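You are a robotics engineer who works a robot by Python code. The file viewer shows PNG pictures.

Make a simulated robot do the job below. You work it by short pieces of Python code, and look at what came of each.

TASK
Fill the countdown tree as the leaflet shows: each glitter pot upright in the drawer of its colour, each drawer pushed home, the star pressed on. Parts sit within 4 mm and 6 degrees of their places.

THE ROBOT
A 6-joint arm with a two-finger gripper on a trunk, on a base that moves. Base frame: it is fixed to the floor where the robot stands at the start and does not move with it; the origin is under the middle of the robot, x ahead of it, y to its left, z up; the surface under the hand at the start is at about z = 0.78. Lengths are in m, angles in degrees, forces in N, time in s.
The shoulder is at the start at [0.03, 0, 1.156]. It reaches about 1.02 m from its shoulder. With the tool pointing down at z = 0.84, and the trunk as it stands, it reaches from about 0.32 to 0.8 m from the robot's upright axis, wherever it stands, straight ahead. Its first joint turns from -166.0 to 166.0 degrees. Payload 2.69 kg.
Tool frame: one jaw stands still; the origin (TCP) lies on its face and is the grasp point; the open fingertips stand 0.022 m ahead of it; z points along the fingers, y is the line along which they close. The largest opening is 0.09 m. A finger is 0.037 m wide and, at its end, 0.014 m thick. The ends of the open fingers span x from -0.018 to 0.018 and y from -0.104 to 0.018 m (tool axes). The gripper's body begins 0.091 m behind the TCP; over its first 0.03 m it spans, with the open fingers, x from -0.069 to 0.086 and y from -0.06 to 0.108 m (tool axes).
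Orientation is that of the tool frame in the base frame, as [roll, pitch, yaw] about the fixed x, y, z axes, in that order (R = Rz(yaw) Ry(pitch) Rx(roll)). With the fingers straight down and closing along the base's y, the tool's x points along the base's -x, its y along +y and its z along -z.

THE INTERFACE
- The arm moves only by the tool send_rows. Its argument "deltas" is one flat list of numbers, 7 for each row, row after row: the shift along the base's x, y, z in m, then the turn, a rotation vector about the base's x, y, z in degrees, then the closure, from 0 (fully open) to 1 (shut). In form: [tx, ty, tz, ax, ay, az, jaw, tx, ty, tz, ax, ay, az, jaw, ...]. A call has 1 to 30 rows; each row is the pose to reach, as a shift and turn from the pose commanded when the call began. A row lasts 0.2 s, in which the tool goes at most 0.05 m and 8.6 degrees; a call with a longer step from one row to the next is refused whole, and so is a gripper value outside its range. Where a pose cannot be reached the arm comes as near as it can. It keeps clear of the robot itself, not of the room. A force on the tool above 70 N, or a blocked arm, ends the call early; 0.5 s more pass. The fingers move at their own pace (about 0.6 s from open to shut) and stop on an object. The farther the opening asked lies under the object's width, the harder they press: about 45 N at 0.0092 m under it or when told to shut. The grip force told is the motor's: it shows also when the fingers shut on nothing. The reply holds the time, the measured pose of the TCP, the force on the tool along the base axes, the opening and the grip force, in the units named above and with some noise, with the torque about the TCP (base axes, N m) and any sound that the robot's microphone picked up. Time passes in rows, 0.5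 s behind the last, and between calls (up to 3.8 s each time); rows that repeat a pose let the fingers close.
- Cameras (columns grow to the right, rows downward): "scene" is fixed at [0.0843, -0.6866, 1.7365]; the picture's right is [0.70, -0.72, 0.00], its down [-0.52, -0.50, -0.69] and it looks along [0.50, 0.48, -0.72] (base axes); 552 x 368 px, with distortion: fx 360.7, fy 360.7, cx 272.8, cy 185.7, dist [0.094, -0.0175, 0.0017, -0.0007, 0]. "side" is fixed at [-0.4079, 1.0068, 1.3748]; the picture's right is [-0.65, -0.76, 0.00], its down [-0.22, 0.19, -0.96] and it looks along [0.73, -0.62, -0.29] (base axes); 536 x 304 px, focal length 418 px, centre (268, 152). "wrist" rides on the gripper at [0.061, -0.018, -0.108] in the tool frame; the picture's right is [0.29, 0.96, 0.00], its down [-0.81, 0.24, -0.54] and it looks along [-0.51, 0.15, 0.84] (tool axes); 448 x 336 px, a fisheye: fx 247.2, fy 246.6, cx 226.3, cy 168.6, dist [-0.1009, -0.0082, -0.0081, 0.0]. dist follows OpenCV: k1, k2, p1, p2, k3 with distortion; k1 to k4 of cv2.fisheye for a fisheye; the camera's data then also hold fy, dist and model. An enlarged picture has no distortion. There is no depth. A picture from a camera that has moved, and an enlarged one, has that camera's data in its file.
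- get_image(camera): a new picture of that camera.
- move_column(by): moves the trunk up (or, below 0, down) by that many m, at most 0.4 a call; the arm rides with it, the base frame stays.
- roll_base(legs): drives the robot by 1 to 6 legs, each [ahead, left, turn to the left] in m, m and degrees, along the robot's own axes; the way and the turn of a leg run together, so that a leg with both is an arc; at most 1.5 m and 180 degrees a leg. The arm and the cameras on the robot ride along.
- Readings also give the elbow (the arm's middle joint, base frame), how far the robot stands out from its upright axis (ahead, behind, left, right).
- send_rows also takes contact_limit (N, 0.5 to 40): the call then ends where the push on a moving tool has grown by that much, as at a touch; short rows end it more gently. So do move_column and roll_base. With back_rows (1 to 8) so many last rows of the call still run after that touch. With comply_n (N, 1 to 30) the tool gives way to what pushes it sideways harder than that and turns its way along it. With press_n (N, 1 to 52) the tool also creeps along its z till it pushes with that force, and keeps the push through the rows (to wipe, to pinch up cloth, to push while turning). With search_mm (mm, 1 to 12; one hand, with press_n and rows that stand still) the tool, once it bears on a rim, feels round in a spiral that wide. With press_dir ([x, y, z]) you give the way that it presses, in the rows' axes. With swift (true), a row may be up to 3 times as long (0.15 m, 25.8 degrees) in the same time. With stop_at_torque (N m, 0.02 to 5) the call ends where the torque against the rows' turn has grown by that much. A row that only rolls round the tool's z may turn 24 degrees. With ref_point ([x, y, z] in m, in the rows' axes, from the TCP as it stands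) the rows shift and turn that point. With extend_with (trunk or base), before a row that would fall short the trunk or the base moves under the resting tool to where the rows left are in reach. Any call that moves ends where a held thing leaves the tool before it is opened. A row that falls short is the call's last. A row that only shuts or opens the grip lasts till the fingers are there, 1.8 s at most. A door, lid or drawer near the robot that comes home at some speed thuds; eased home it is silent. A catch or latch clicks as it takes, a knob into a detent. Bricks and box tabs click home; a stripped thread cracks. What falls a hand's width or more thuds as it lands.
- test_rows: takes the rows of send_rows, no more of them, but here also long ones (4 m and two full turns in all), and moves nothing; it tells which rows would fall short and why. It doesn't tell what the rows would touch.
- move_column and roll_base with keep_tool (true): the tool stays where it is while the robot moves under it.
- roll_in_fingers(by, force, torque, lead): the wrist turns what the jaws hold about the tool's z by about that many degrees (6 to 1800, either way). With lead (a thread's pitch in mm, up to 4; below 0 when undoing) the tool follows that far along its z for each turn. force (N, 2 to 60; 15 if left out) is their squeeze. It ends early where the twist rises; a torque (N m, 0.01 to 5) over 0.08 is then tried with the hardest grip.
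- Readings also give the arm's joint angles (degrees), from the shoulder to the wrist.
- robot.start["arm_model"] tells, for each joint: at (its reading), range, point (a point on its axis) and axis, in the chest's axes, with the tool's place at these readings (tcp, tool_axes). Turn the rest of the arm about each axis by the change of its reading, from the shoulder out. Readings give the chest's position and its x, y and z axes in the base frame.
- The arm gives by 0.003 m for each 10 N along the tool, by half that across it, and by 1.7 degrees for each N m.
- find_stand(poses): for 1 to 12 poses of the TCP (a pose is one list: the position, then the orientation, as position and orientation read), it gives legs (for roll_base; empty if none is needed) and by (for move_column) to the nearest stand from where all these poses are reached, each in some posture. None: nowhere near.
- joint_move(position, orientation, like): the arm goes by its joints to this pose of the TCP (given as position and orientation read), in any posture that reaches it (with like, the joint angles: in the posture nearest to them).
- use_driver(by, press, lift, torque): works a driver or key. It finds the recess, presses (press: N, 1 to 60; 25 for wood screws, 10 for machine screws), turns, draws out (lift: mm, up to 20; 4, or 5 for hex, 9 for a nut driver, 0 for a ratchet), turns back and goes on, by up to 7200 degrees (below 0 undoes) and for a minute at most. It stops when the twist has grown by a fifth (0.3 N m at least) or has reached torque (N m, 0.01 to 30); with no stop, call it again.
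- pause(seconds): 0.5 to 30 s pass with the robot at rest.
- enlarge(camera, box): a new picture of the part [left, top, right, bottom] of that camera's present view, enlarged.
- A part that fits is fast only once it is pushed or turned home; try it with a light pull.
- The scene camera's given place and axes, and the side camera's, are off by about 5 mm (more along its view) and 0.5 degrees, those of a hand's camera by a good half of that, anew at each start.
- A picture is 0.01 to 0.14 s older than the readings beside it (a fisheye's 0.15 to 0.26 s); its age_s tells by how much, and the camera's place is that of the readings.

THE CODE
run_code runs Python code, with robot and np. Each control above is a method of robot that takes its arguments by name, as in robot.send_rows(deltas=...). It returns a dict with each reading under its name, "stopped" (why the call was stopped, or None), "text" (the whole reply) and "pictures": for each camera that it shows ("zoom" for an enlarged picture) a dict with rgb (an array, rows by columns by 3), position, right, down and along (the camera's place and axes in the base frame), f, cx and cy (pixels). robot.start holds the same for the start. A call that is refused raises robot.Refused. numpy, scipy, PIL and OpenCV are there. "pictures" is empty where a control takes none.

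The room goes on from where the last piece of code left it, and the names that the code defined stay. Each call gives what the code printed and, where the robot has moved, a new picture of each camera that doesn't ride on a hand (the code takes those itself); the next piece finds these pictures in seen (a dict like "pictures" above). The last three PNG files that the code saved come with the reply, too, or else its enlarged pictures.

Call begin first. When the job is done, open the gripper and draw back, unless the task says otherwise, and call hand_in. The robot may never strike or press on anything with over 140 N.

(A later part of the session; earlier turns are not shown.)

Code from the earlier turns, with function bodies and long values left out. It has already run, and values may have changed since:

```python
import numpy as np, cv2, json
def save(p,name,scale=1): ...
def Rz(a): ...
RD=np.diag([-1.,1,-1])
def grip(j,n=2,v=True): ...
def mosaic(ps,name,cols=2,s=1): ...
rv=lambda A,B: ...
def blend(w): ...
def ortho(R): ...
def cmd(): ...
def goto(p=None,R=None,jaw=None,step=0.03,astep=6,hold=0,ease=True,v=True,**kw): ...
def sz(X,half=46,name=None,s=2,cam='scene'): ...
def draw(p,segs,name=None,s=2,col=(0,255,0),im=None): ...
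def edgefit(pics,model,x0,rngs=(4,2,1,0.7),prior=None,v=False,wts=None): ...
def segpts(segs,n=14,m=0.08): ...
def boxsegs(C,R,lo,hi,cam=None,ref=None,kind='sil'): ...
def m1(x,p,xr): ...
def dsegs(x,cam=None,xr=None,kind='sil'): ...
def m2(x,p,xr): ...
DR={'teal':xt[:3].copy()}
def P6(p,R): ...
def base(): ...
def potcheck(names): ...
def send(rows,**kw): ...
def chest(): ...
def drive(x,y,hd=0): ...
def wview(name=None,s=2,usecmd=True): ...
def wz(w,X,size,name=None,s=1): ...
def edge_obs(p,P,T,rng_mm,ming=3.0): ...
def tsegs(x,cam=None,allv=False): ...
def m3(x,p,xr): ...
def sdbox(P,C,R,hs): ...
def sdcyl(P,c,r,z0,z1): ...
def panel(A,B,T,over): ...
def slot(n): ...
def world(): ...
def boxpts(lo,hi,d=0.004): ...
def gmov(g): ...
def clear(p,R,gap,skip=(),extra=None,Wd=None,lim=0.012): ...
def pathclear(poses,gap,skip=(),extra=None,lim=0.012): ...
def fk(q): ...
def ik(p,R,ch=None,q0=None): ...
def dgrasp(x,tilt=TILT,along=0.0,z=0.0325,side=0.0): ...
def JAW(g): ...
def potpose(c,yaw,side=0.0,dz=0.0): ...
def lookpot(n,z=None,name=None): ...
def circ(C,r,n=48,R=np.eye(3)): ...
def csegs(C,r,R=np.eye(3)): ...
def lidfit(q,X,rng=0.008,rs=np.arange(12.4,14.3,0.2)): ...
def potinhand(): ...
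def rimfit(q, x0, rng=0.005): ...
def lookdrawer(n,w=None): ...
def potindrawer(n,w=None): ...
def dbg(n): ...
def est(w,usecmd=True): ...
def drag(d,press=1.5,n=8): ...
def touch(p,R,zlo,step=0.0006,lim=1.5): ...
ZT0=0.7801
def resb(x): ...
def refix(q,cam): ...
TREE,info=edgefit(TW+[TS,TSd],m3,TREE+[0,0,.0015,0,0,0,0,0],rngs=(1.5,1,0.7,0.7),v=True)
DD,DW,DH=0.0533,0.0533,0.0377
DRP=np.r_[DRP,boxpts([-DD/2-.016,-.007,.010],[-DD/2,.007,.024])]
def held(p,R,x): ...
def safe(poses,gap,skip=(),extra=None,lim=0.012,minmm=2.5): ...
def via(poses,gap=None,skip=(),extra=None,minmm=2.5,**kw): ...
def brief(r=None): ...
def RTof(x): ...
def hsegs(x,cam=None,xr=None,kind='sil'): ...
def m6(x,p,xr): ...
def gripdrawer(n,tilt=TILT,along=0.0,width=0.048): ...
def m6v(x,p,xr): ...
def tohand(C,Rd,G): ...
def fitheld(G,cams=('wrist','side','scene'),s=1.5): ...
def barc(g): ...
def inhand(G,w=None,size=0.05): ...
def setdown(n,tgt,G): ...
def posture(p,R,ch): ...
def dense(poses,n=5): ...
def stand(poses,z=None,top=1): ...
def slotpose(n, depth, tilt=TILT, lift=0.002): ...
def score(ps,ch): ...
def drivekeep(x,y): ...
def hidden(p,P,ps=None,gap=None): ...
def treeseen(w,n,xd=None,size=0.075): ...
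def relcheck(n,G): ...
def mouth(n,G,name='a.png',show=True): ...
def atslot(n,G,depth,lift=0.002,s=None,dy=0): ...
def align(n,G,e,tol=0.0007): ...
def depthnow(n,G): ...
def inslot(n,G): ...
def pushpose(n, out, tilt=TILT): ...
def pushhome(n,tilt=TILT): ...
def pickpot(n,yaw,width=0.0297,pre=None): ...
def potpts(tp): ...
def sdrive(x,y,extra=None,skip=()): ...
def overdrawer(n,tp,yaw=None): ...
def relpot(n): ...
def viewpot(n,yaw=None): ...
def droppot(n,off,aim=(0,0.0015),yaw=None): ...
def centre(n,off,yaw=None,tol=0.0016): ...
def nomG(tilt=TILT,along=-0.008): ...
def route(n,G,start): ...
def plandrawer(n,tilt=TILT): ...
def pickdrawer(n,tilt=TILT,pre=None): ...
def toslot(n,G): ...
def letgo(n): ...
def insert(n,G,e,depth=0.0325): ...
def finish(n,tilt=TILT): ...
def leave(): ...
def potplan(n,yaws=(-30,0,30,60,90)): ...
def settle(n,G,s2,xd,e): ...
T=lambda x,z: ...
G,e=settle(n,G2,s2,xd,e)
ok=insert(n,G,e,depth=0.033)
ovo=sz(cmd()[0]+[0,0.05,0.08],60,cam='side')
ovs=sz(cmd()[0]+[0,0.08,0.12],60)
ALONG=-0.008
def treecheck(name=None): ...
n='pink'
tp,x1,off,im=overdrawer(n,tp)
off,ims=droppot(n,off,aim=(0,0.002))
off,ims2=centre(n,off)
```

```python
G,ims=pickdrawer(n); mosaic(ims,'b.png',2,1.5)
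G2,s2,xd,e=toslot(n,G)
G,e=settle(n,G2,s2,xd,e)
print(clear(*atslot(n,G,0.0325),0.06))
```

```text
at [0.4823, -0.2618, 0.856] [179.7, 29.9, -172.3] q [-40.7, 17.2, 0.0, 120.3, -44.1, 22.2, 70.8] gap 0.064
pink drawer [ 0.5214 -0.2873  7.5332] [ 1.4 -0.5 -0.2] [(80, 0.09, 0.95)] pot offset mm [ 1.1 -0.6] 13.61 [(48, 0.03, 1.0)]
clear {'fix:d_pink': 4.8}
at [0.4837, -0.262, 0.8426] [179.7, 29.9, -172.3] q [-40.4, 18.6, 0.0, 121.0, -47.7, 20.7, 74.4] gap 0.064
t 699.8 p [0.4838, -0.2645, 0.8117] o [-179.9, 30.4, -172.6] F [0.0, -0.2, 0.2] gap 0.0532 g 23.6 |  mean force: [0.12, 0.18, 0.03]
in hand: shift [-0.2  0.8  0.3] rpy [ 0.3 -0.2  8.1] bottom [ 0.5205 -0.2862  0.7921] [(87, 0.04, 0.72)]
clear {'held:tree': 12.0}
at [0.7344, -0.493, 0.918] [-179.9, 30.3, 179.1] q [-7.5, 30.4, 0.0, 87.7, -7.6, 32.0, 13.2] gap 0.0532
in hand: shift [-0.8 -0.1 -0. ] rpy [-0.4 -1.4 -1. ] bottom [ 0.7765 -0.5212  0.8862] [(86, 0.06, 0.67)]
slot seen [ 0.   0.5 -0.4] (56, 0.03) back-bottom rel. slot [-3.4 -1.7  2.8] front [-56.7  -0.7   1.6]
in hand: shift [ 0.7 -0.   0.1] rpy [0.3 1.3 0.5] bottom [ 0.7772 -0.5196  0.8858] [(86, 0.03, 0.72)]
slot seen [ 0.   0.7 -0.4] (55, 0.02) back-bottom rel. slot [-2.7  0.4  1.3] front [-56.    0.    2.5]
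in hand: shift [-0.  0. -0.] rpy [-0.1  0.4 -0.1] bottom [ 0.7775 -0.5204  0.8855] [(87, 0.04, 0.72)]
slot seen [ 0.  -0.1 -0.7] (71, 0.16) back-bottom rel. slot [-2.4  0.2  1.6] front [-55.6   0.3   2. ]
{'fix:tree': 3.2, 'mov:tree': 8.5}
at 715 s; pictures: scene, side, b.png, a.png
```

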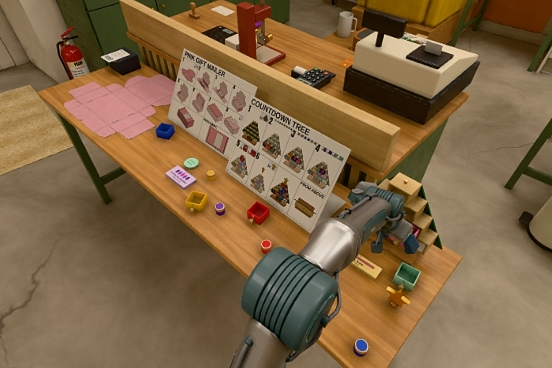

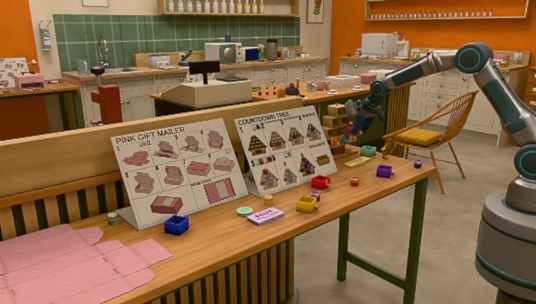

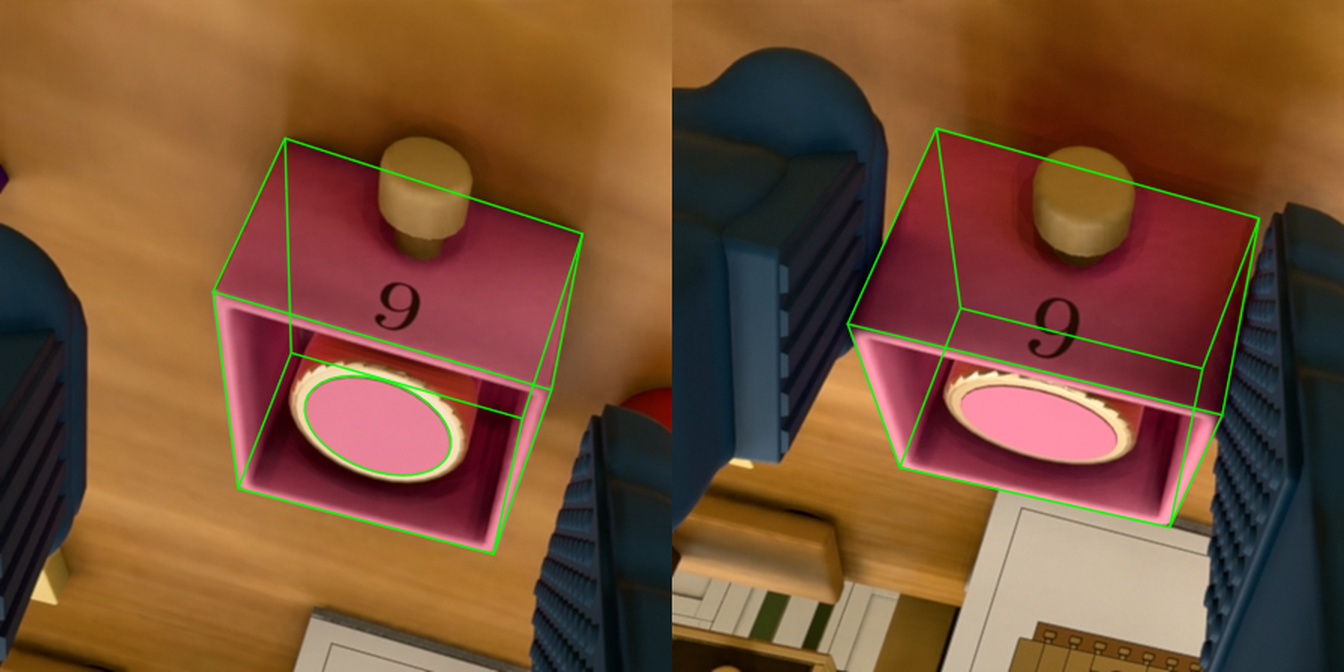

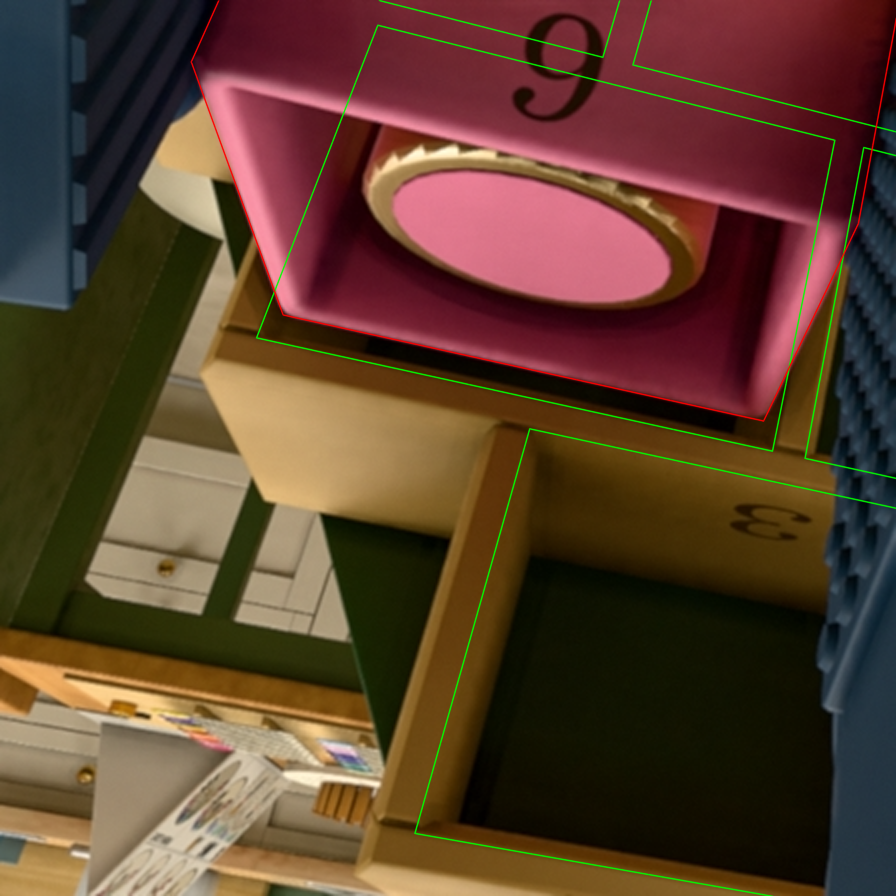

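```python
ok=insert(n,G,e); print(ok)
if ok: finish(n)
```

```text
back-bottom by reading [31.2  0.9  0.9]
t 721.9 p [0.7773, -0.4927, 0.9178] o [-179.8, 29.7, 179.3] F [-0.1, 0.3, -0.4] gap 0.0532 g 23.7 |  mean force: [0.08, -0.02, -0.35]
True
t 723.6 p [0.7781, -0.4929, 0.9172] o [-179.8, 30.1, 179.2] F [0.7, 0.1, -0.5] gap 0.0603 g 0.1 |  mean force: [-0.07, -0.1, 1.03]
t 733.2 p [0.7639, -0.5254, 0.9113] o [-179.7, 29.8, 179.9] F [-0.3, 0.6, 0.5] gap 0.0116 g 0.0 | 
t 736.1 p [0.7666, -0.5265, 0.9118] o [179.7, 30.2, 179.7] F [-1.8, 0.6, -0.1] gap 0.0116 g 0.1 | stopped in row 12: the force on the tool changed by as much as was ask
past nominal home by mm [-0.2 -1.1  0.2] [-1.15, 0.47, 0.19]
at 740 s; pictures: scene, side, a.png
```

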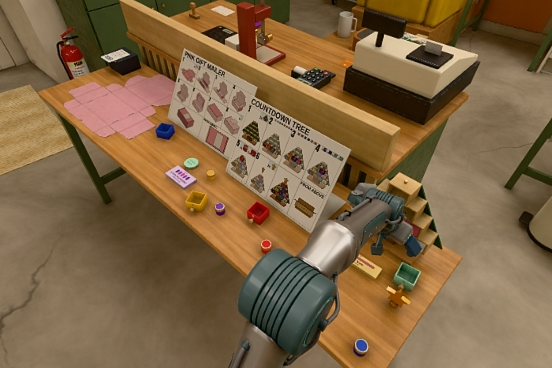

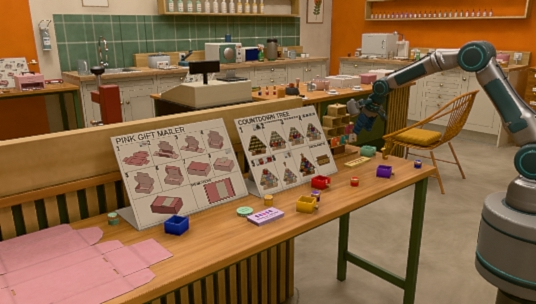

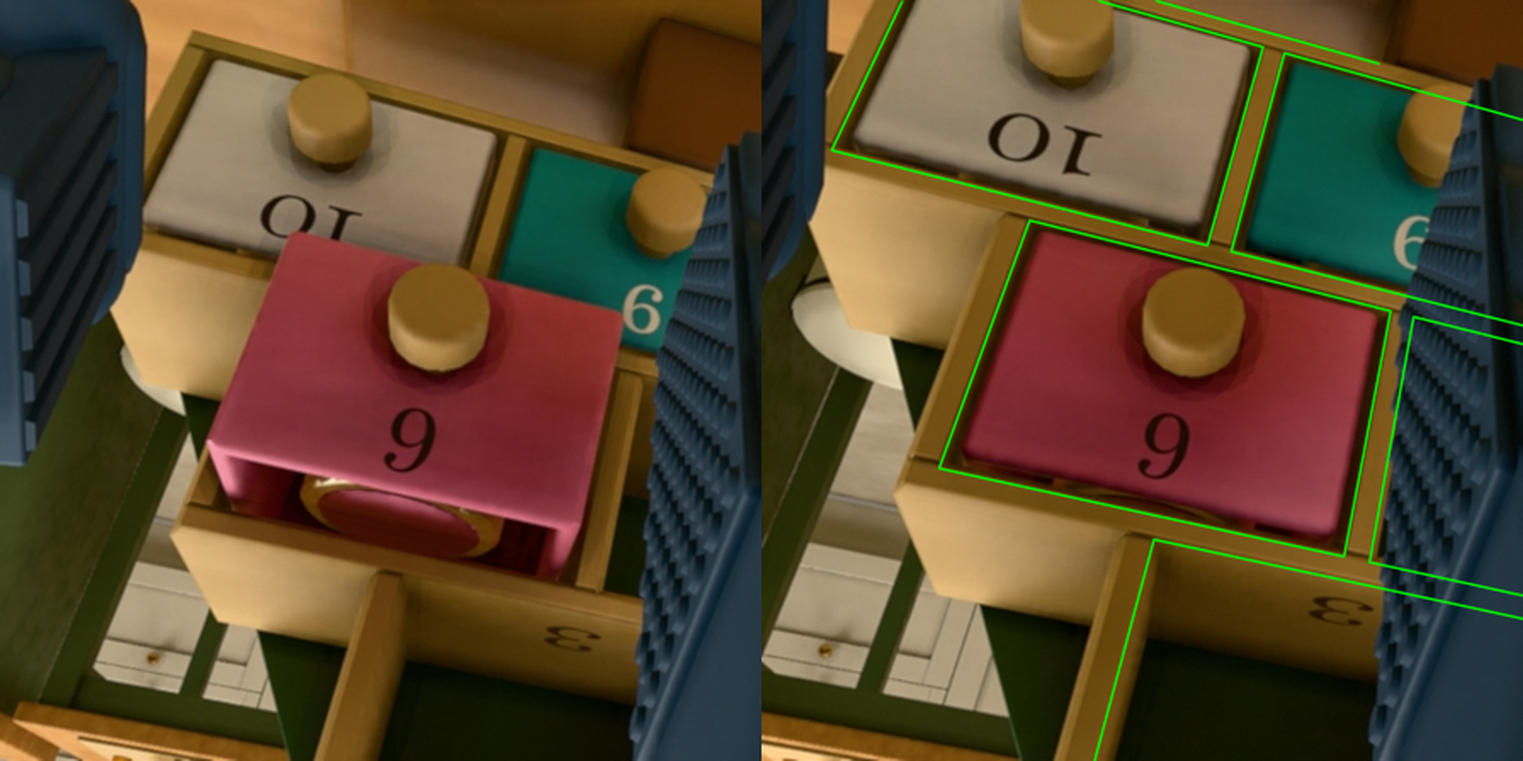

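```python
leave(); n='blue'
def vgrasp(x,side=0.0,flip=False):
    R=Rz(x[2]+(180 if flip else 0)); return np.r_[x[:2],ZT0+0.029]+R@[0,DW/2+side,0],R@RD
p,R=vgrasp(DR[n],0.003); print(clear(p,R,0.064,lim=0.03))
via([([0.50,-0.50,0.97],RD)])
sdrive(0.05,0.52)
via([([0.53,0.5,0.97],Rz(-76)@RD),(np.r_[p[:2]-[0.02,0],0.95],R),(p+[0,0,0.075],R)],gap=0.064,astep=8)
x1,im1,q=lookdrawer(n); DR[n]=x1
p,R=vgrasp(DR[n],0.003); via([(p+[0,0,0.04],R)],step=0.012)
x2,im2,q=lookdrawer(n); DR[n]=x2
mosaic([im1,im2],'a.png',2,1.5)
```

```text
at [0.5599, -0.4961, 0.9518] [-179.8, 0.1, 179.9] q [-7.8, 19.7, 0.0, 93.9, -0.2, 66.1, 7.5] gap 0.06
{'fix:table': 7.0, 'fix:d_blue': 3.0, 'mov:table': 15.5, 'mov:d_blue': 6.7}
at [0.4999, -0.4993, 0.9699] [-179.8, 0.1, 179.9] q [-8.3, 11.0, 0.0, 103.3, -0.2, 65.5, 8.0] gap 0.06
chest [0.0296 0.5185 0.9367] tcp [0.5272, 0.5999, 0.9707] [-179.8, 0.0, -178.0]
at [0.6561, 0.4535, 0.8835] [180.0, 0.2, 27.5] q [7.8, 32.1, 0.0, 85.1, 0.0, 62.7, 146.1] gap 0.0641
drawer blue [   0.6441    0.4784 -151.9916] d [-0.3 -0.8  0.3] [(83, 0.14, 0.8)]
clear {'fix:d_blue': 9.8}
at [0.6579, 0.4545, 0.8488] [-180.0, 0.1, 28.0] q [7.8, 34.3, 0.0, 87.1, 0.0, 58.7, 145.6] gap 0.0641
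drawer blue [   0.645     0.4795 -152.009 ] d [ 0.9  1.1 -0. ] [(82, 0.14, 0.86)]
at 760 s; pictures: scene, side, a.png
```

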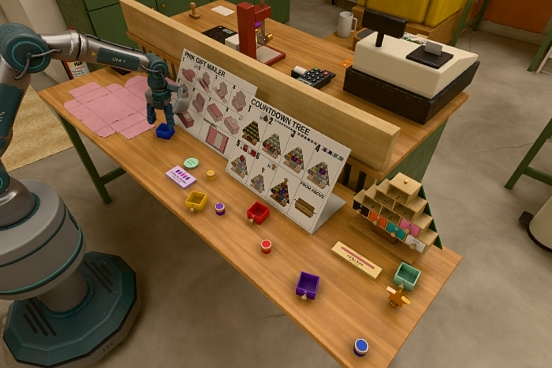

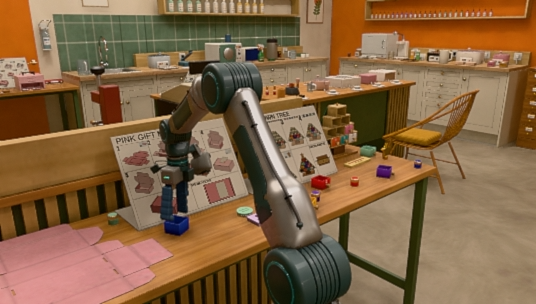

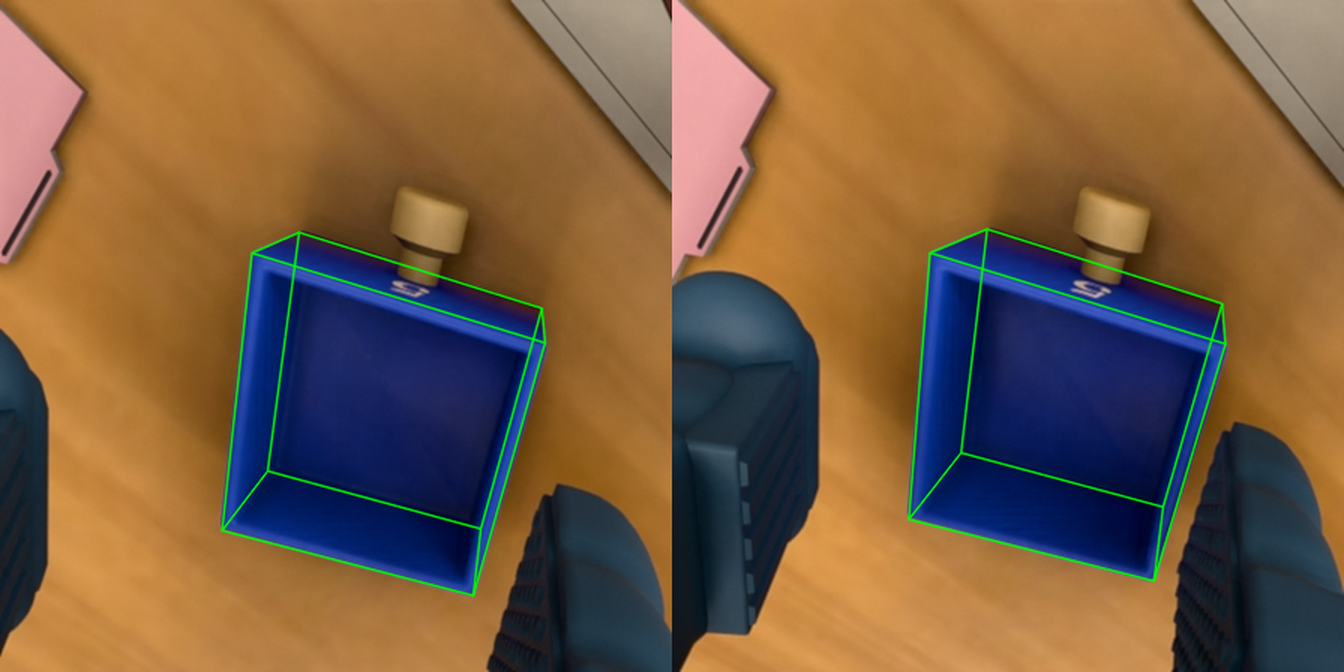

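```python
def vgrip(n,flip=False):
    x=DR[n]; p,R=vgrasp(x,0.003,flip)
    r=goto(p,R,step=0.004,hold=1,contact_limit=4,v=False)
    if r['stopped']: raise RuntimeError('touch on the way down')
    p,R=vgrasp(x,0.0003,flip); goto(p,R,step=0.002,hold=1,v=False)
    grip(JAW(0.059),v=False); grip(JAW(0.048),n=3)
    G=(R.T@(np.r_[x[:2],ZT0]-p),R.T@Rz(x[2]))
    goto(cmd()[0]+[0,0,0.012],step=0.004,hold=1,v=False)
    G1,im,_=inhand(G); return G,G1,im
tgt=np.array([0.615,-0.305,8.0]); old=DR[n].copy(); DR[n]=tgt
print(clear(*dgrasp(tgt,30,ALONG,side=0.003),0.064,skip=['table','d_blue'],lim=0.02),clear(*vgrasp(tgt,0.003),0.064,skip=['table','d_blue'],lim=0.02)); DR[n]=old
G,G1,im=vgrip(n); save({'rgb':im},'a.png',1.5); ex=DRP@G[1].T+G[0]
p,R=cmd()
via([(p+[-0.02,0,0.06],R),([0.54,0.45,0.90],Rz(-72)@RD),([0.54,0.48,0.90],Rz(8)@RD)],skip=['d_'+n],extra=ex,astep=6,step=0.02)
sdrive(0.01,-0.05,ex,['d_'+n]); sdrive(0.0,-0.50,ex,['d_'+n])
```

```text
{} {}
t 765.8 p [0.6584, 0.4563, 0.8094] o [179.9, 0.2, 28.1] F [-0.4, 0.6, 1.7] gap 0.0538 g 26.8 |  mean force: [0.33, -0.01, 0.41]
in hand: shift [ 1.7  0.5 -0.3] rpy [   0.2    0.8 -152.3] bottom [0.6444 0.4778 0.7919] [(90, 0.1, 0.73)]
at [0.5398, 0.4815, 0.8996] [179.8, -0.2, -171.9] q [6.3, 16.1, 0.0, 107.9, 0.2, 56.0, -12.9] gap 0.0538
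chest [ 0.0048 -0.0444  0.9381] tcp [0.5154, -0.0922, 0.8997] [179.8, -0.1, -173.1]
chest [ 0.0006 -0.4969  0.9363] tcp [0.5103, -0.5464, 0.9004] [179.8, -0.1, -173.3]
at 784 s; pictures: scene, side, a.png
```

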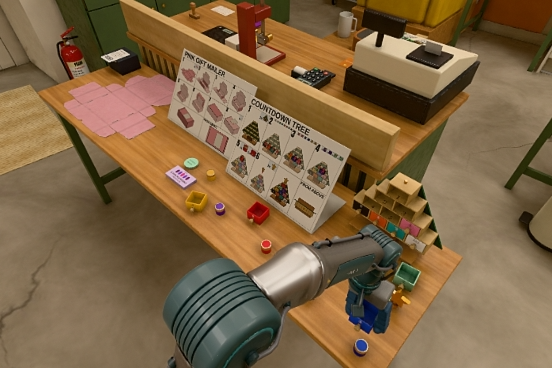

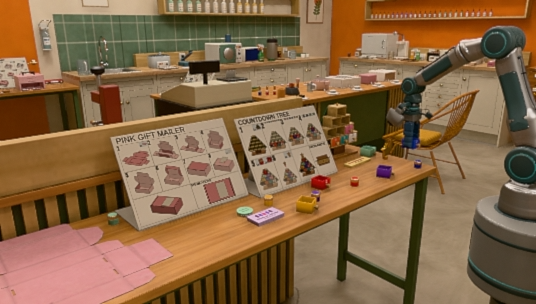

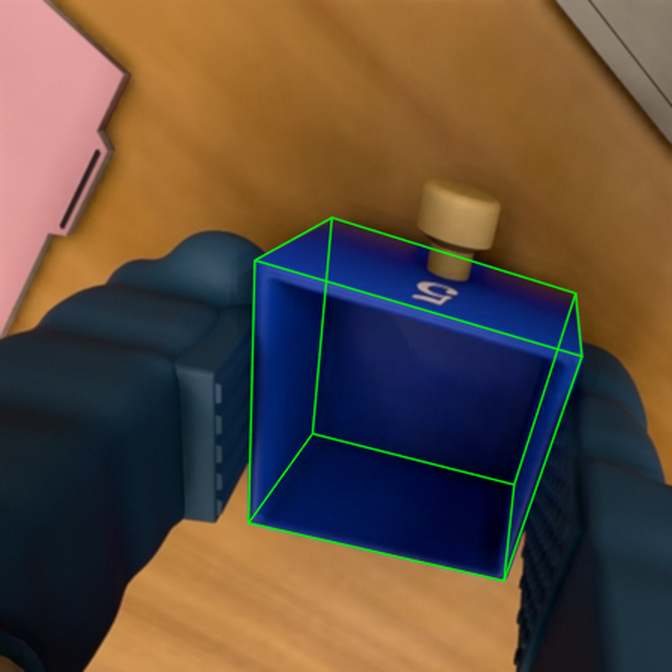

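```python
p,R=tohand(np.r_[tgt[:2],ZT0],Rz(tgt[2]),G)
via([(np.r_[p[:2],0.90],R),(p+[0,0,0.015],R)],skip=['d_'+n],extra=ex,step=0.02)
G1,im,_=inhand(G)
setdown(n,tgt,G)
x1,im1,q=lookdrawer(n); DR[n]=x1
goto(np.r_[cmd()[0][:2],0.90],v=False)
potplan(n,(0,))
tp,ims=pickpot(n,8,width=0.0280); 
goto(np.r_[cmd()[0][:2],0.895],step=0.015,v=False)
tp,x1,off,im=overdrawer(n,tp); mosaic([im1,ims[1],im],'a.png',3,1.2)
```

```text
at [0.6113, -0.2791, 0.8228] [179.9, 0.1, -171.8] q [-20.2, 38.2, 0.0, 84.3, 0.0, 57.2, 12.4] gap 0.0538
in hand: shift [ 1.7  0.7 -0. ] rpy [-0.   0.7  8. ] bottom [ 0.6165 -0.3046  0.7942] [(91, 0.09, 0.74)]
t 793.5 p [0.6112, -0.2781, 0.81] o [-180.0, 0.0, -172.4] F [0.6, -0.4, -0.6] gap 0.0538 g 26.0 | stopped in row 11: the force on the tool changed by as much as was ask
t 794.5 p [0.6102, -0.2774, 0.8083] o [-179.9, 0.0, -172.4] F [0.4, 0.1, 0.0] gap 0.0642 g 0.0 |  mean force: [0.0, 0.18, 0.39]
drawer blue [ 0.6169 -0.3057  7.9825] d [ 1.9 -0.7 -0. ] [(81, 0.16, 0.74)]
0 {}
at [0.4836, -0.5797, 0.8558] [179.9, -0.4, -171.8] q [10.5, 16.9, 0.0, 114.6, -0.1, 48.6, -18.3] gap 0.0459
lid [-0.   1.5  0. ] 13.48 [(48, 0.02, 1.0)]
before closing [ -0.5 -19.6   2.2] 13.35
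t 809.6 p [0.4824, -0.5807, 0.8124] o [180.0, 0.2, -171.8] F [-0.1, 0.0, -0.9] gap 0.0311 g 15.1 |  mean force: [-0.07, -0.4, -0.04]
pot in tool [ -1.3 -15.5   2.5] 13.48 [(48, 0.04, 1.0)]
at [0.6137, -0.2898, 0.8851] [-179.9, 0.2, -171.8] q [-19.1, 34.4, 0.0, 80.7, -0.1, 64.5, 11.3] gap 0.0311
at [0.6132, -0.2898, 0.8632] [-179.8, 0.1, -171.8] q [-19.2, 35.5, 0.0, 82.4, -0.2, 61.8, 11.4] gap 0.0311
pot in tool [ -1.3 -15.5   2.5] 13.42 drawer d [-0.5  1.   1.2] [(40, 0.06, 0.4)] pot over drawer [ 0.3 -0.3]
at 819 s; pictures: scene, side, a.png
```

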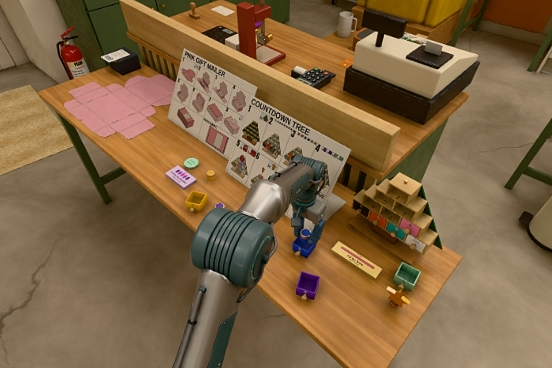

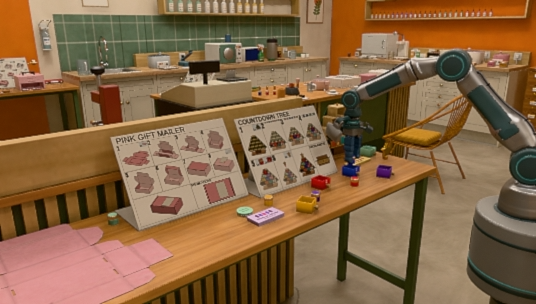

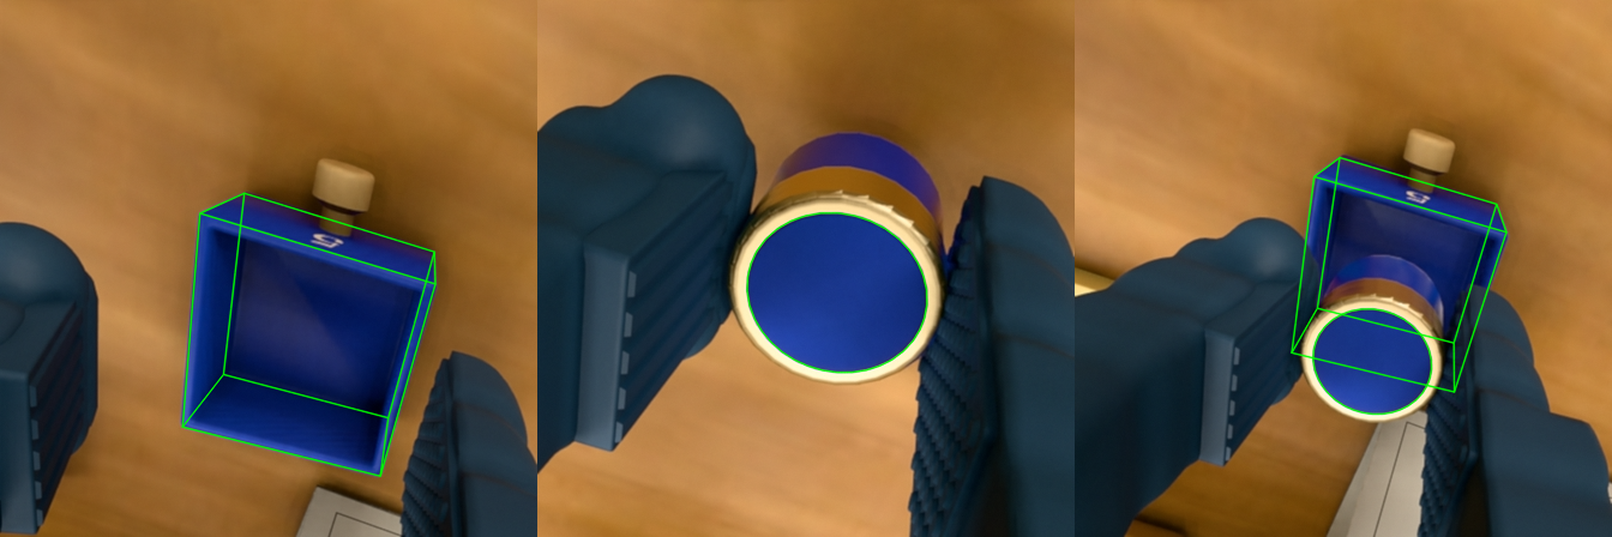

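```python
off,ims=droppot(n,off,aim=(0,0.001))
off,ims2=centre(n,off); mosaic(ims+ims2,'a.png',3,1.2)
st=plandrawer(n)
```

```text
pot in tool [ -1.3 -15.6   2.5] 13.42 drawer d [-0.7  0.7  0.3] [(40, 0.05, 0.36)] pot over drawer [0.5 0.5]
pot in tool [ -1.3 -15.6   2.5] 13.41 drawer d [-0.8  0.5  1.4] [(37, 0.04, 0.39)] pot over drawer [-0.3  1.3]
t 824.0 p [0.6116, -0.2888, 0.8412] o [-179.8, 0.1, -171.8] F [0.5, 0.0, -0.1] gap 0.0372 g 0.1 |  mean force: [0.03, -0.01, 0.04]
at [0.6411, -0.2809, 0.8842] [180.0, -0.2, -170.9] q [-19.1, 39.1, 0.0, 72.5, 0.0, 68.4, 10.3] gap 0.0606
blue drawer [ 0.6155 -0.304   7.8217] [-0.6  1.2 -1.5] [(83, 0.13, 0.99)] pot offset mm [ 2.7 -3.3] 13.47 [(48, 0.02, 1.0)]
moved in the fall [ 3.  -4.6]
at [0.6188, -0.3145, 0.8648] [179.9, -0.3, -172.4] q [-16.7, 35.3, 0.0, 82.5, 0.1, 62.1, 9.3] gap 0.0086
t 833.9 p [0.6179, -0.3155, 0.8363] o [-180.0, -0.3, -172.4] F [-0.2, 0.2, -0.1] gap 0.0086 g 0.0 | stopped in row 17: the force on the tool changed by as much as was ask
note: read-cmd [0.6 0.5 0. ]
t 836.3 p [0.6152, -0.312, 0.8363] o [-180.0, -0.3, -172.4] F [0.0, 0.3, 1.6] gap 0.0086 g 0.0 | 
at [0.6427, -0.2792, 0.884] [-180.0, 0.3, -172.0] q [-19.1, 38.8, 0.0, 73.3, 0.0, 67.4, 11.4] gap 0.0594
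blue drawer [ 0.6163 -0.3026  7.7921] [ 0.8  1.4 -0. ] [(59, 0.03, 0.67)] pot offset mm [-0.4 -0.1] 13.59 [(48, 0.02, 1.0)]
grasp clear {} route {'held:tree': 12.0} end {'fix:tree': 3.4, 'mov:k_pink': 5.4, 'mov:tree': 5.2} push {}
here 18.1 best [[0.0, -0.56, 22.6, 62.0, 98.0, 23.0], [0.04, -0.56, 21.3, 72.0, 104.0, 21.0]]
at 841 s; pictures: scene, side, a.png
```

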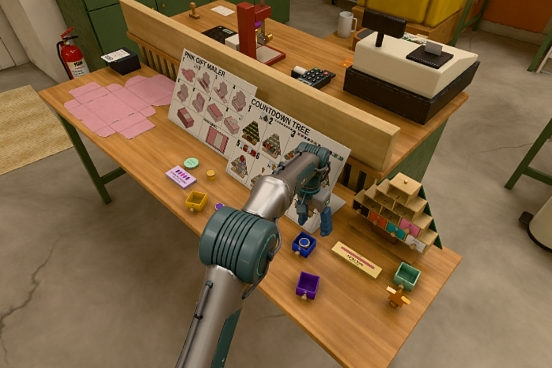

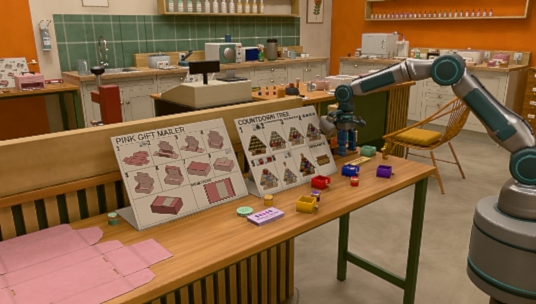

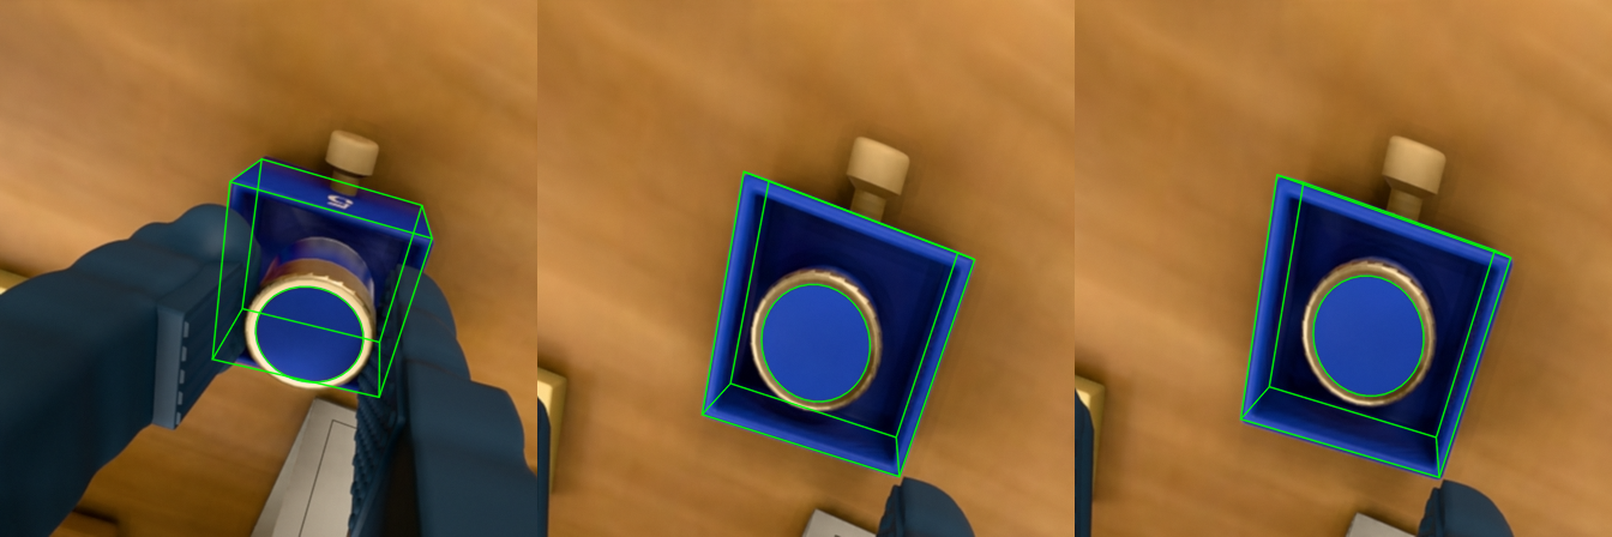

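```python
G,ims=pickdrawer(n); mosaic(ims,'b.png',2,1.5)
G2,s2,xd,e=toslot(n,G)
G,e=settle(n,G2,s2,xd,e)
print(clear(*atslot(n,G,0.0325),0.06))
```

```text
at [0.5773, -0.2806, 0.8558] [-179.8, 29.9, -171.8] q [-24.6, 20.9, 0.0, 114.3, -28.3, 17.8, 41.8] gap 0.0637
blue drawer [ 0.6153 -0.3037  7.7578] [-0.9 -1.  -0. ] [(81, 0.13, 0.89)] pot offset mm [-0.5 -0.7] 13.39 [(48, 0.02, 1.0)]
clear {'fix:d_blue': 4.8}
at [0.5769, -0.2779, 0.8409] [179.9, 30.0, -172.1] q [-24.7, 22.3, 0.0, 114.9, -32.5, 16.0, 46.4] gap 0.0637
t 851.0 p [0.5778, -0.2826, 0.8139] o [-179.8, 29.9, -171.9] F [0.1, 0.0, -0.4] gap 0.0532 g 25.3 |  mean force: [0.05, 0.13, -0.09]
in hand: shift [ 1.3  0.5 -0.4] rpy [-0.3  0.1  8.2] bottom [ 0.6162 -0.3027  0.7916] [(87, 0.03, 0.67)]
at [0.7327, -0.4326, 0.92] [179.9, 30.2, 179.5] q [-5.9, 29.9, 0.0, 88.3, -6.2, 31.7, 11.1] gap 0.0532
in hand: shift [-0.3  0.3  0.2] rpy [ 0.3 -0.1 -0. ] bottom [ 0.7763 -0.4593  0.8867] [(87, 0.04, 0.72)]
slot seen [ 0.   0.  -0.3] (175, 0.1) back-bottom rel. slot [-3.8 -0.1  2.7] front [-57.1  -0.    2.6]
{'fix:tree': 4.7, 'mov:k_pink': 6.7, 'mov:tree': 6.9}
at 861 s; pictures: scene, side, b.png, a.png
```

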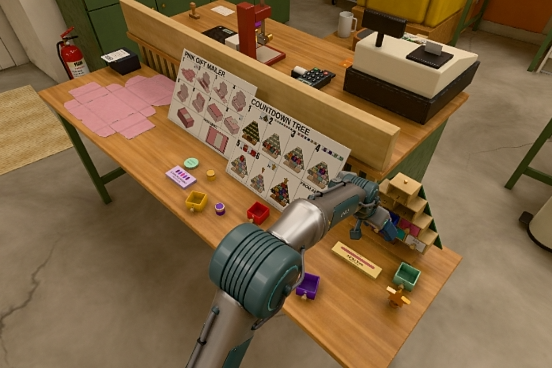

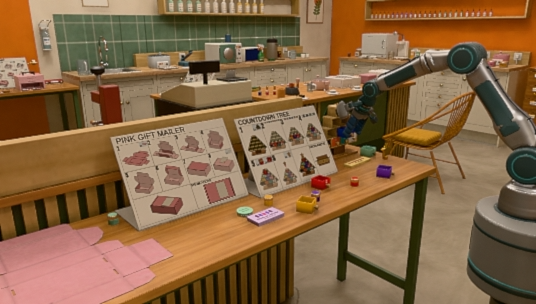

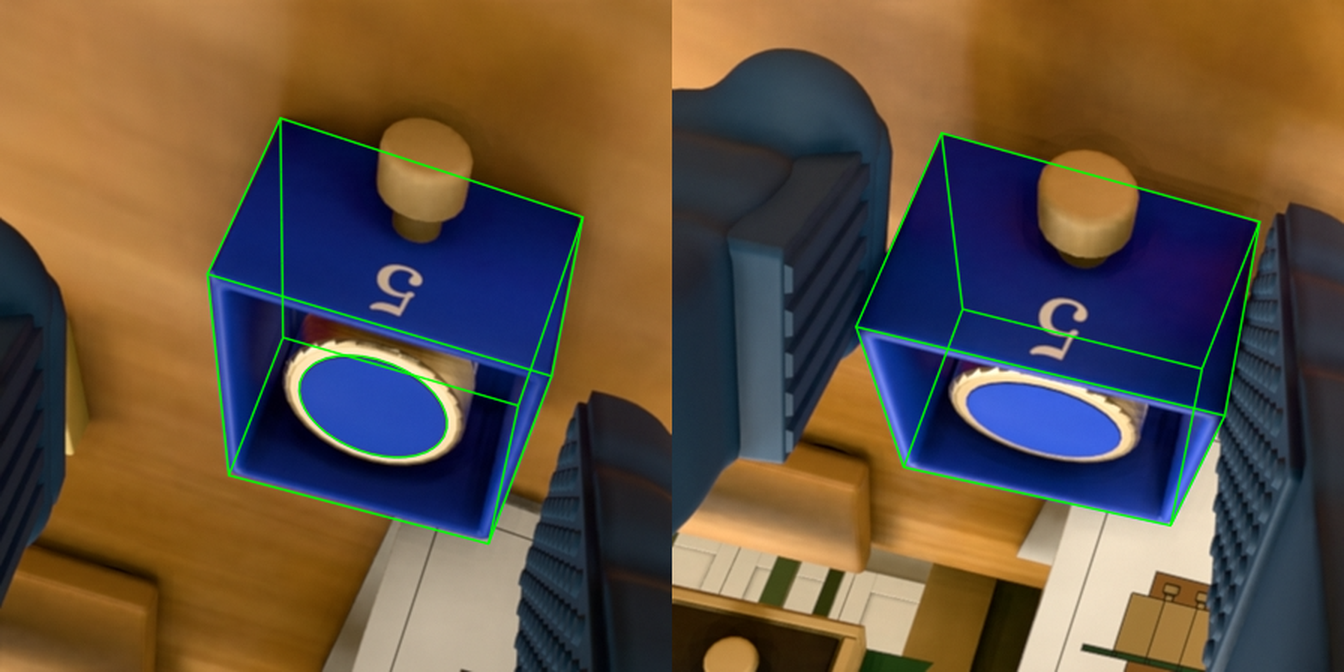

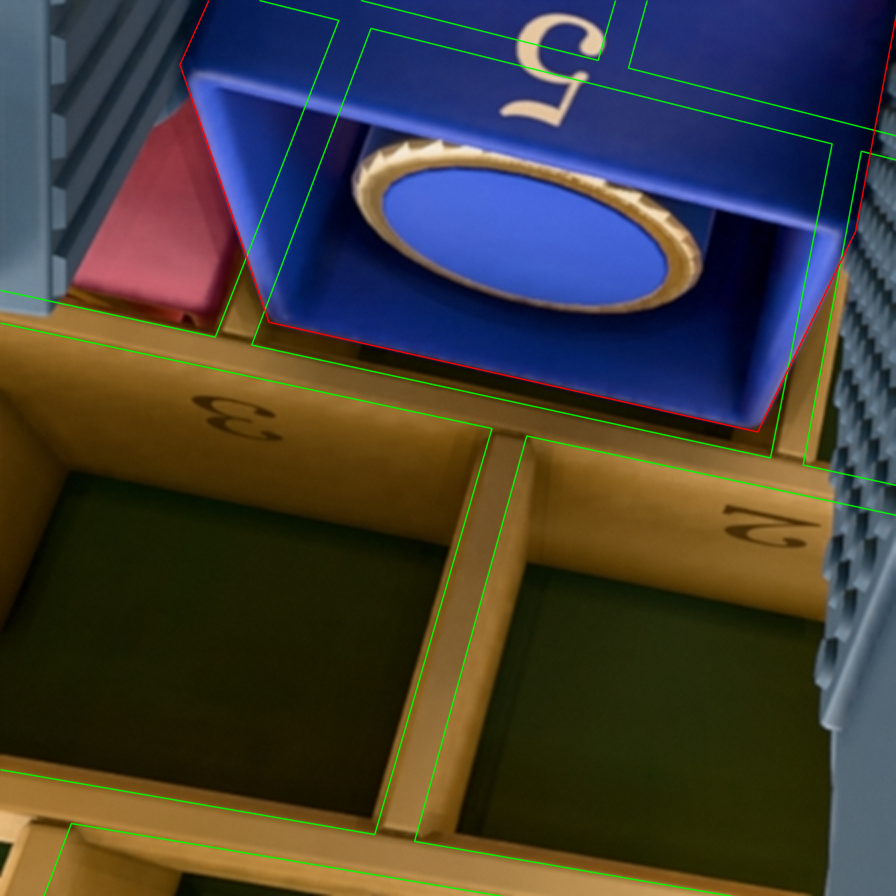

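```python
ok=insert(n,G,e,depth=0.033); print(ok)
if ok: finish(n)
```

```text
back-bottom by reading [34.9 -0.1  3. ]
t 868.7 p [0.7794, -0.433, 0.9199] o [179.9, 30.2, 179.5] F [0.3, 0.9, -0.7] gap 0.0532 g 24.8 |  mean force: [0.27, 0.52, -0.28]
True
t 870.4 p [0.7774, -0.4327, 0.9189] o [179.9, 30.2, 179.6] F [0.0, 0.9, 0.6] gap 0.0603 g 0.4 |  mean force: [-0.29, 1.62, -0.27]
t 880.4 p [0.7613, -0.464, 0.9123] o [180.0, 30.1, 179.6] F [0.5, 0.3, -0.1] gap 0.0118 g 0.1 | 
t 884.1 p [0.7671, -0.4638, 0.9125] o [180.0, 30.1, 179.6] F [1.1, 0.4, 0.2] gap 0.0118 g 0.1 | stopped in row 16: the force on the tool changed by as much as was ask
past nominal home by mm [0.  0.4 1. ] [-0.05, -0.08, 0.19]
at 888 s; pictures: scene, side, a.png
```

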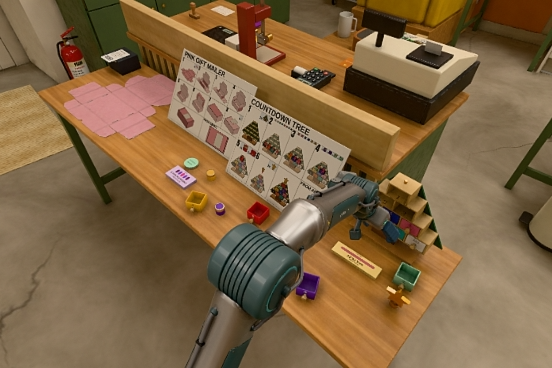

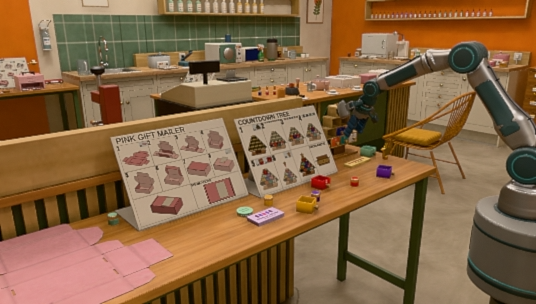

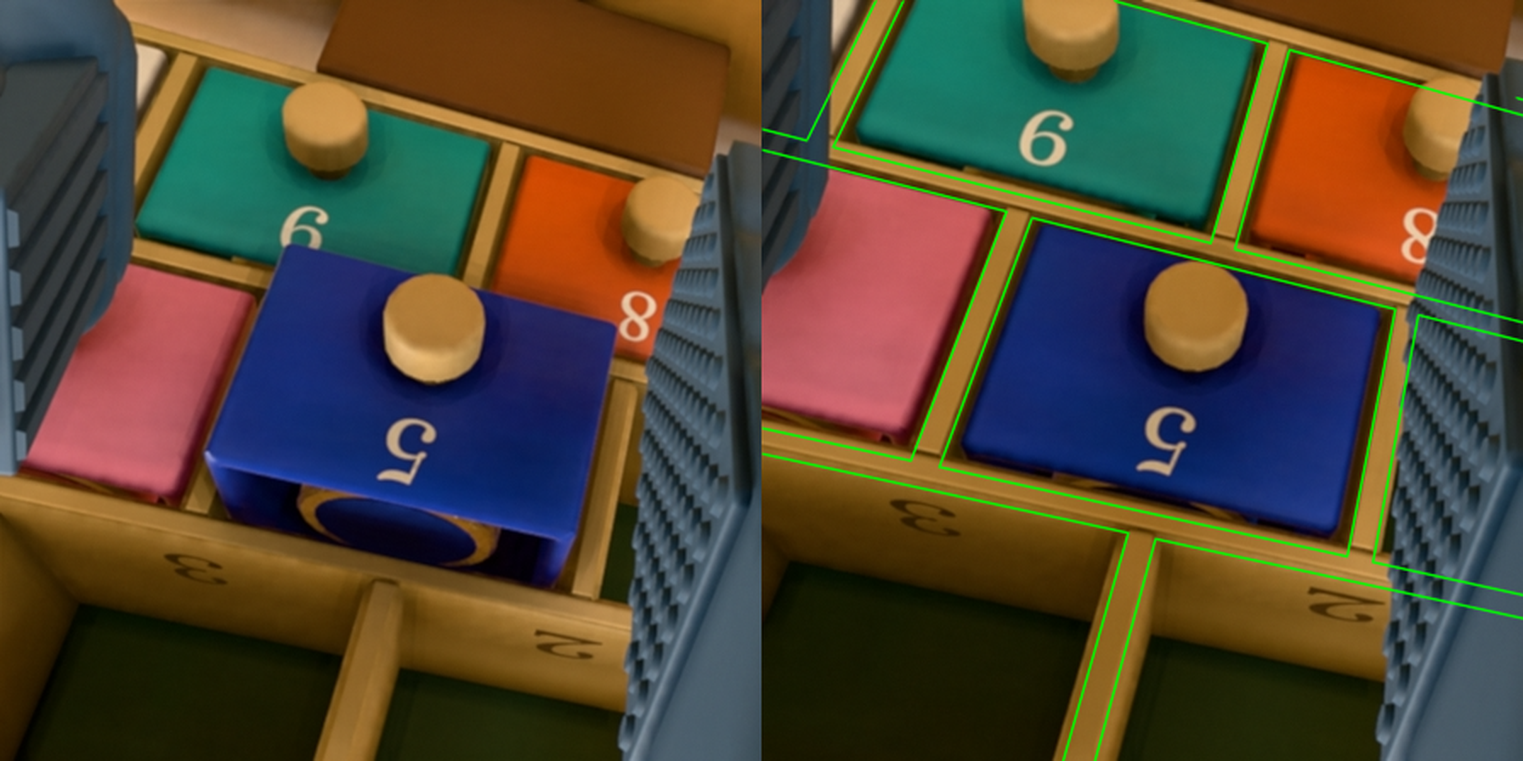

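```python
leave(); n='yellow'
sdrive(0.03,-0.24); potplan(n,(0,15,27))
tp,ims=pickpot(n,15,width=0.0280); 
goto(np.r_[cmd()[0][:2],0.885],step=0.015,v=False)
treecheck()
tp,x1,off,im=overdrawer(n,tp); mosaic(ims+[im],'a.png',3,1.2)
```

```text
at [0.5608, -0.4339, 0.9526] [179.8, 0.1, -179.9] q [-6.4, 19.8, 0.0, 93.9, 0.1, 66.1, 6.7] gap 0.0603
chest [ 0.0311 -0.2381  0.9364] tcp [0.5927, -0.1791, 0.9499] [179.8, 0.1, 179.4]
0 {}
15 {}
27 {}
at [0.6073, 0.1624, 0.8605] [-179.8, 0.0, -165.0] q [-36.5, 44.2, 0.0, 67.1, -0.2, 68.5, 21.3] gap 0.0464
lid [0.6 0.3 0. ] 13.39 [(48, 0.02, 1.0)]
before closing [  0.1 -20.    2.2] 13.46
t 905.1 p [0.6079, 0.1594, 0.8137] o [179.8, 0.0, -165.0] F [-0.2, -0.7, 1.1] gap 0.031 g 13.6 |  mean force: [-0.05, 0.06, 0.61]
pot in tool [  1.  -15.6   2.5] 13.28 [(48, 0.02, 1.0)]
tree moved [0.16 0.05 0.07] [(328, 0.15, 0.81)]
at [0.4893, 0.0908, 0.8849] [-179.9, -0.2, -152.8] q [-37.7, 23.9, 0.0, 98.4, -0.2, 57.6, 10.4] gap 0.031
at [0.488, 0.0896, 0.8633] [-179.9, -0.2, -152.9] q [-37.7, 25.3, 0.0, 100.0, -0.2, 54.7, 10.4] gap 0.031
pot in tool [  1.  -15.7   2.5] 13.23 drawer d [0.1 0.2 0.1] [(44, 0.06, 0.42)] pot over drawer [-1.4 -0.3]
at 912 s; pictures: scene, side, a.png
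```

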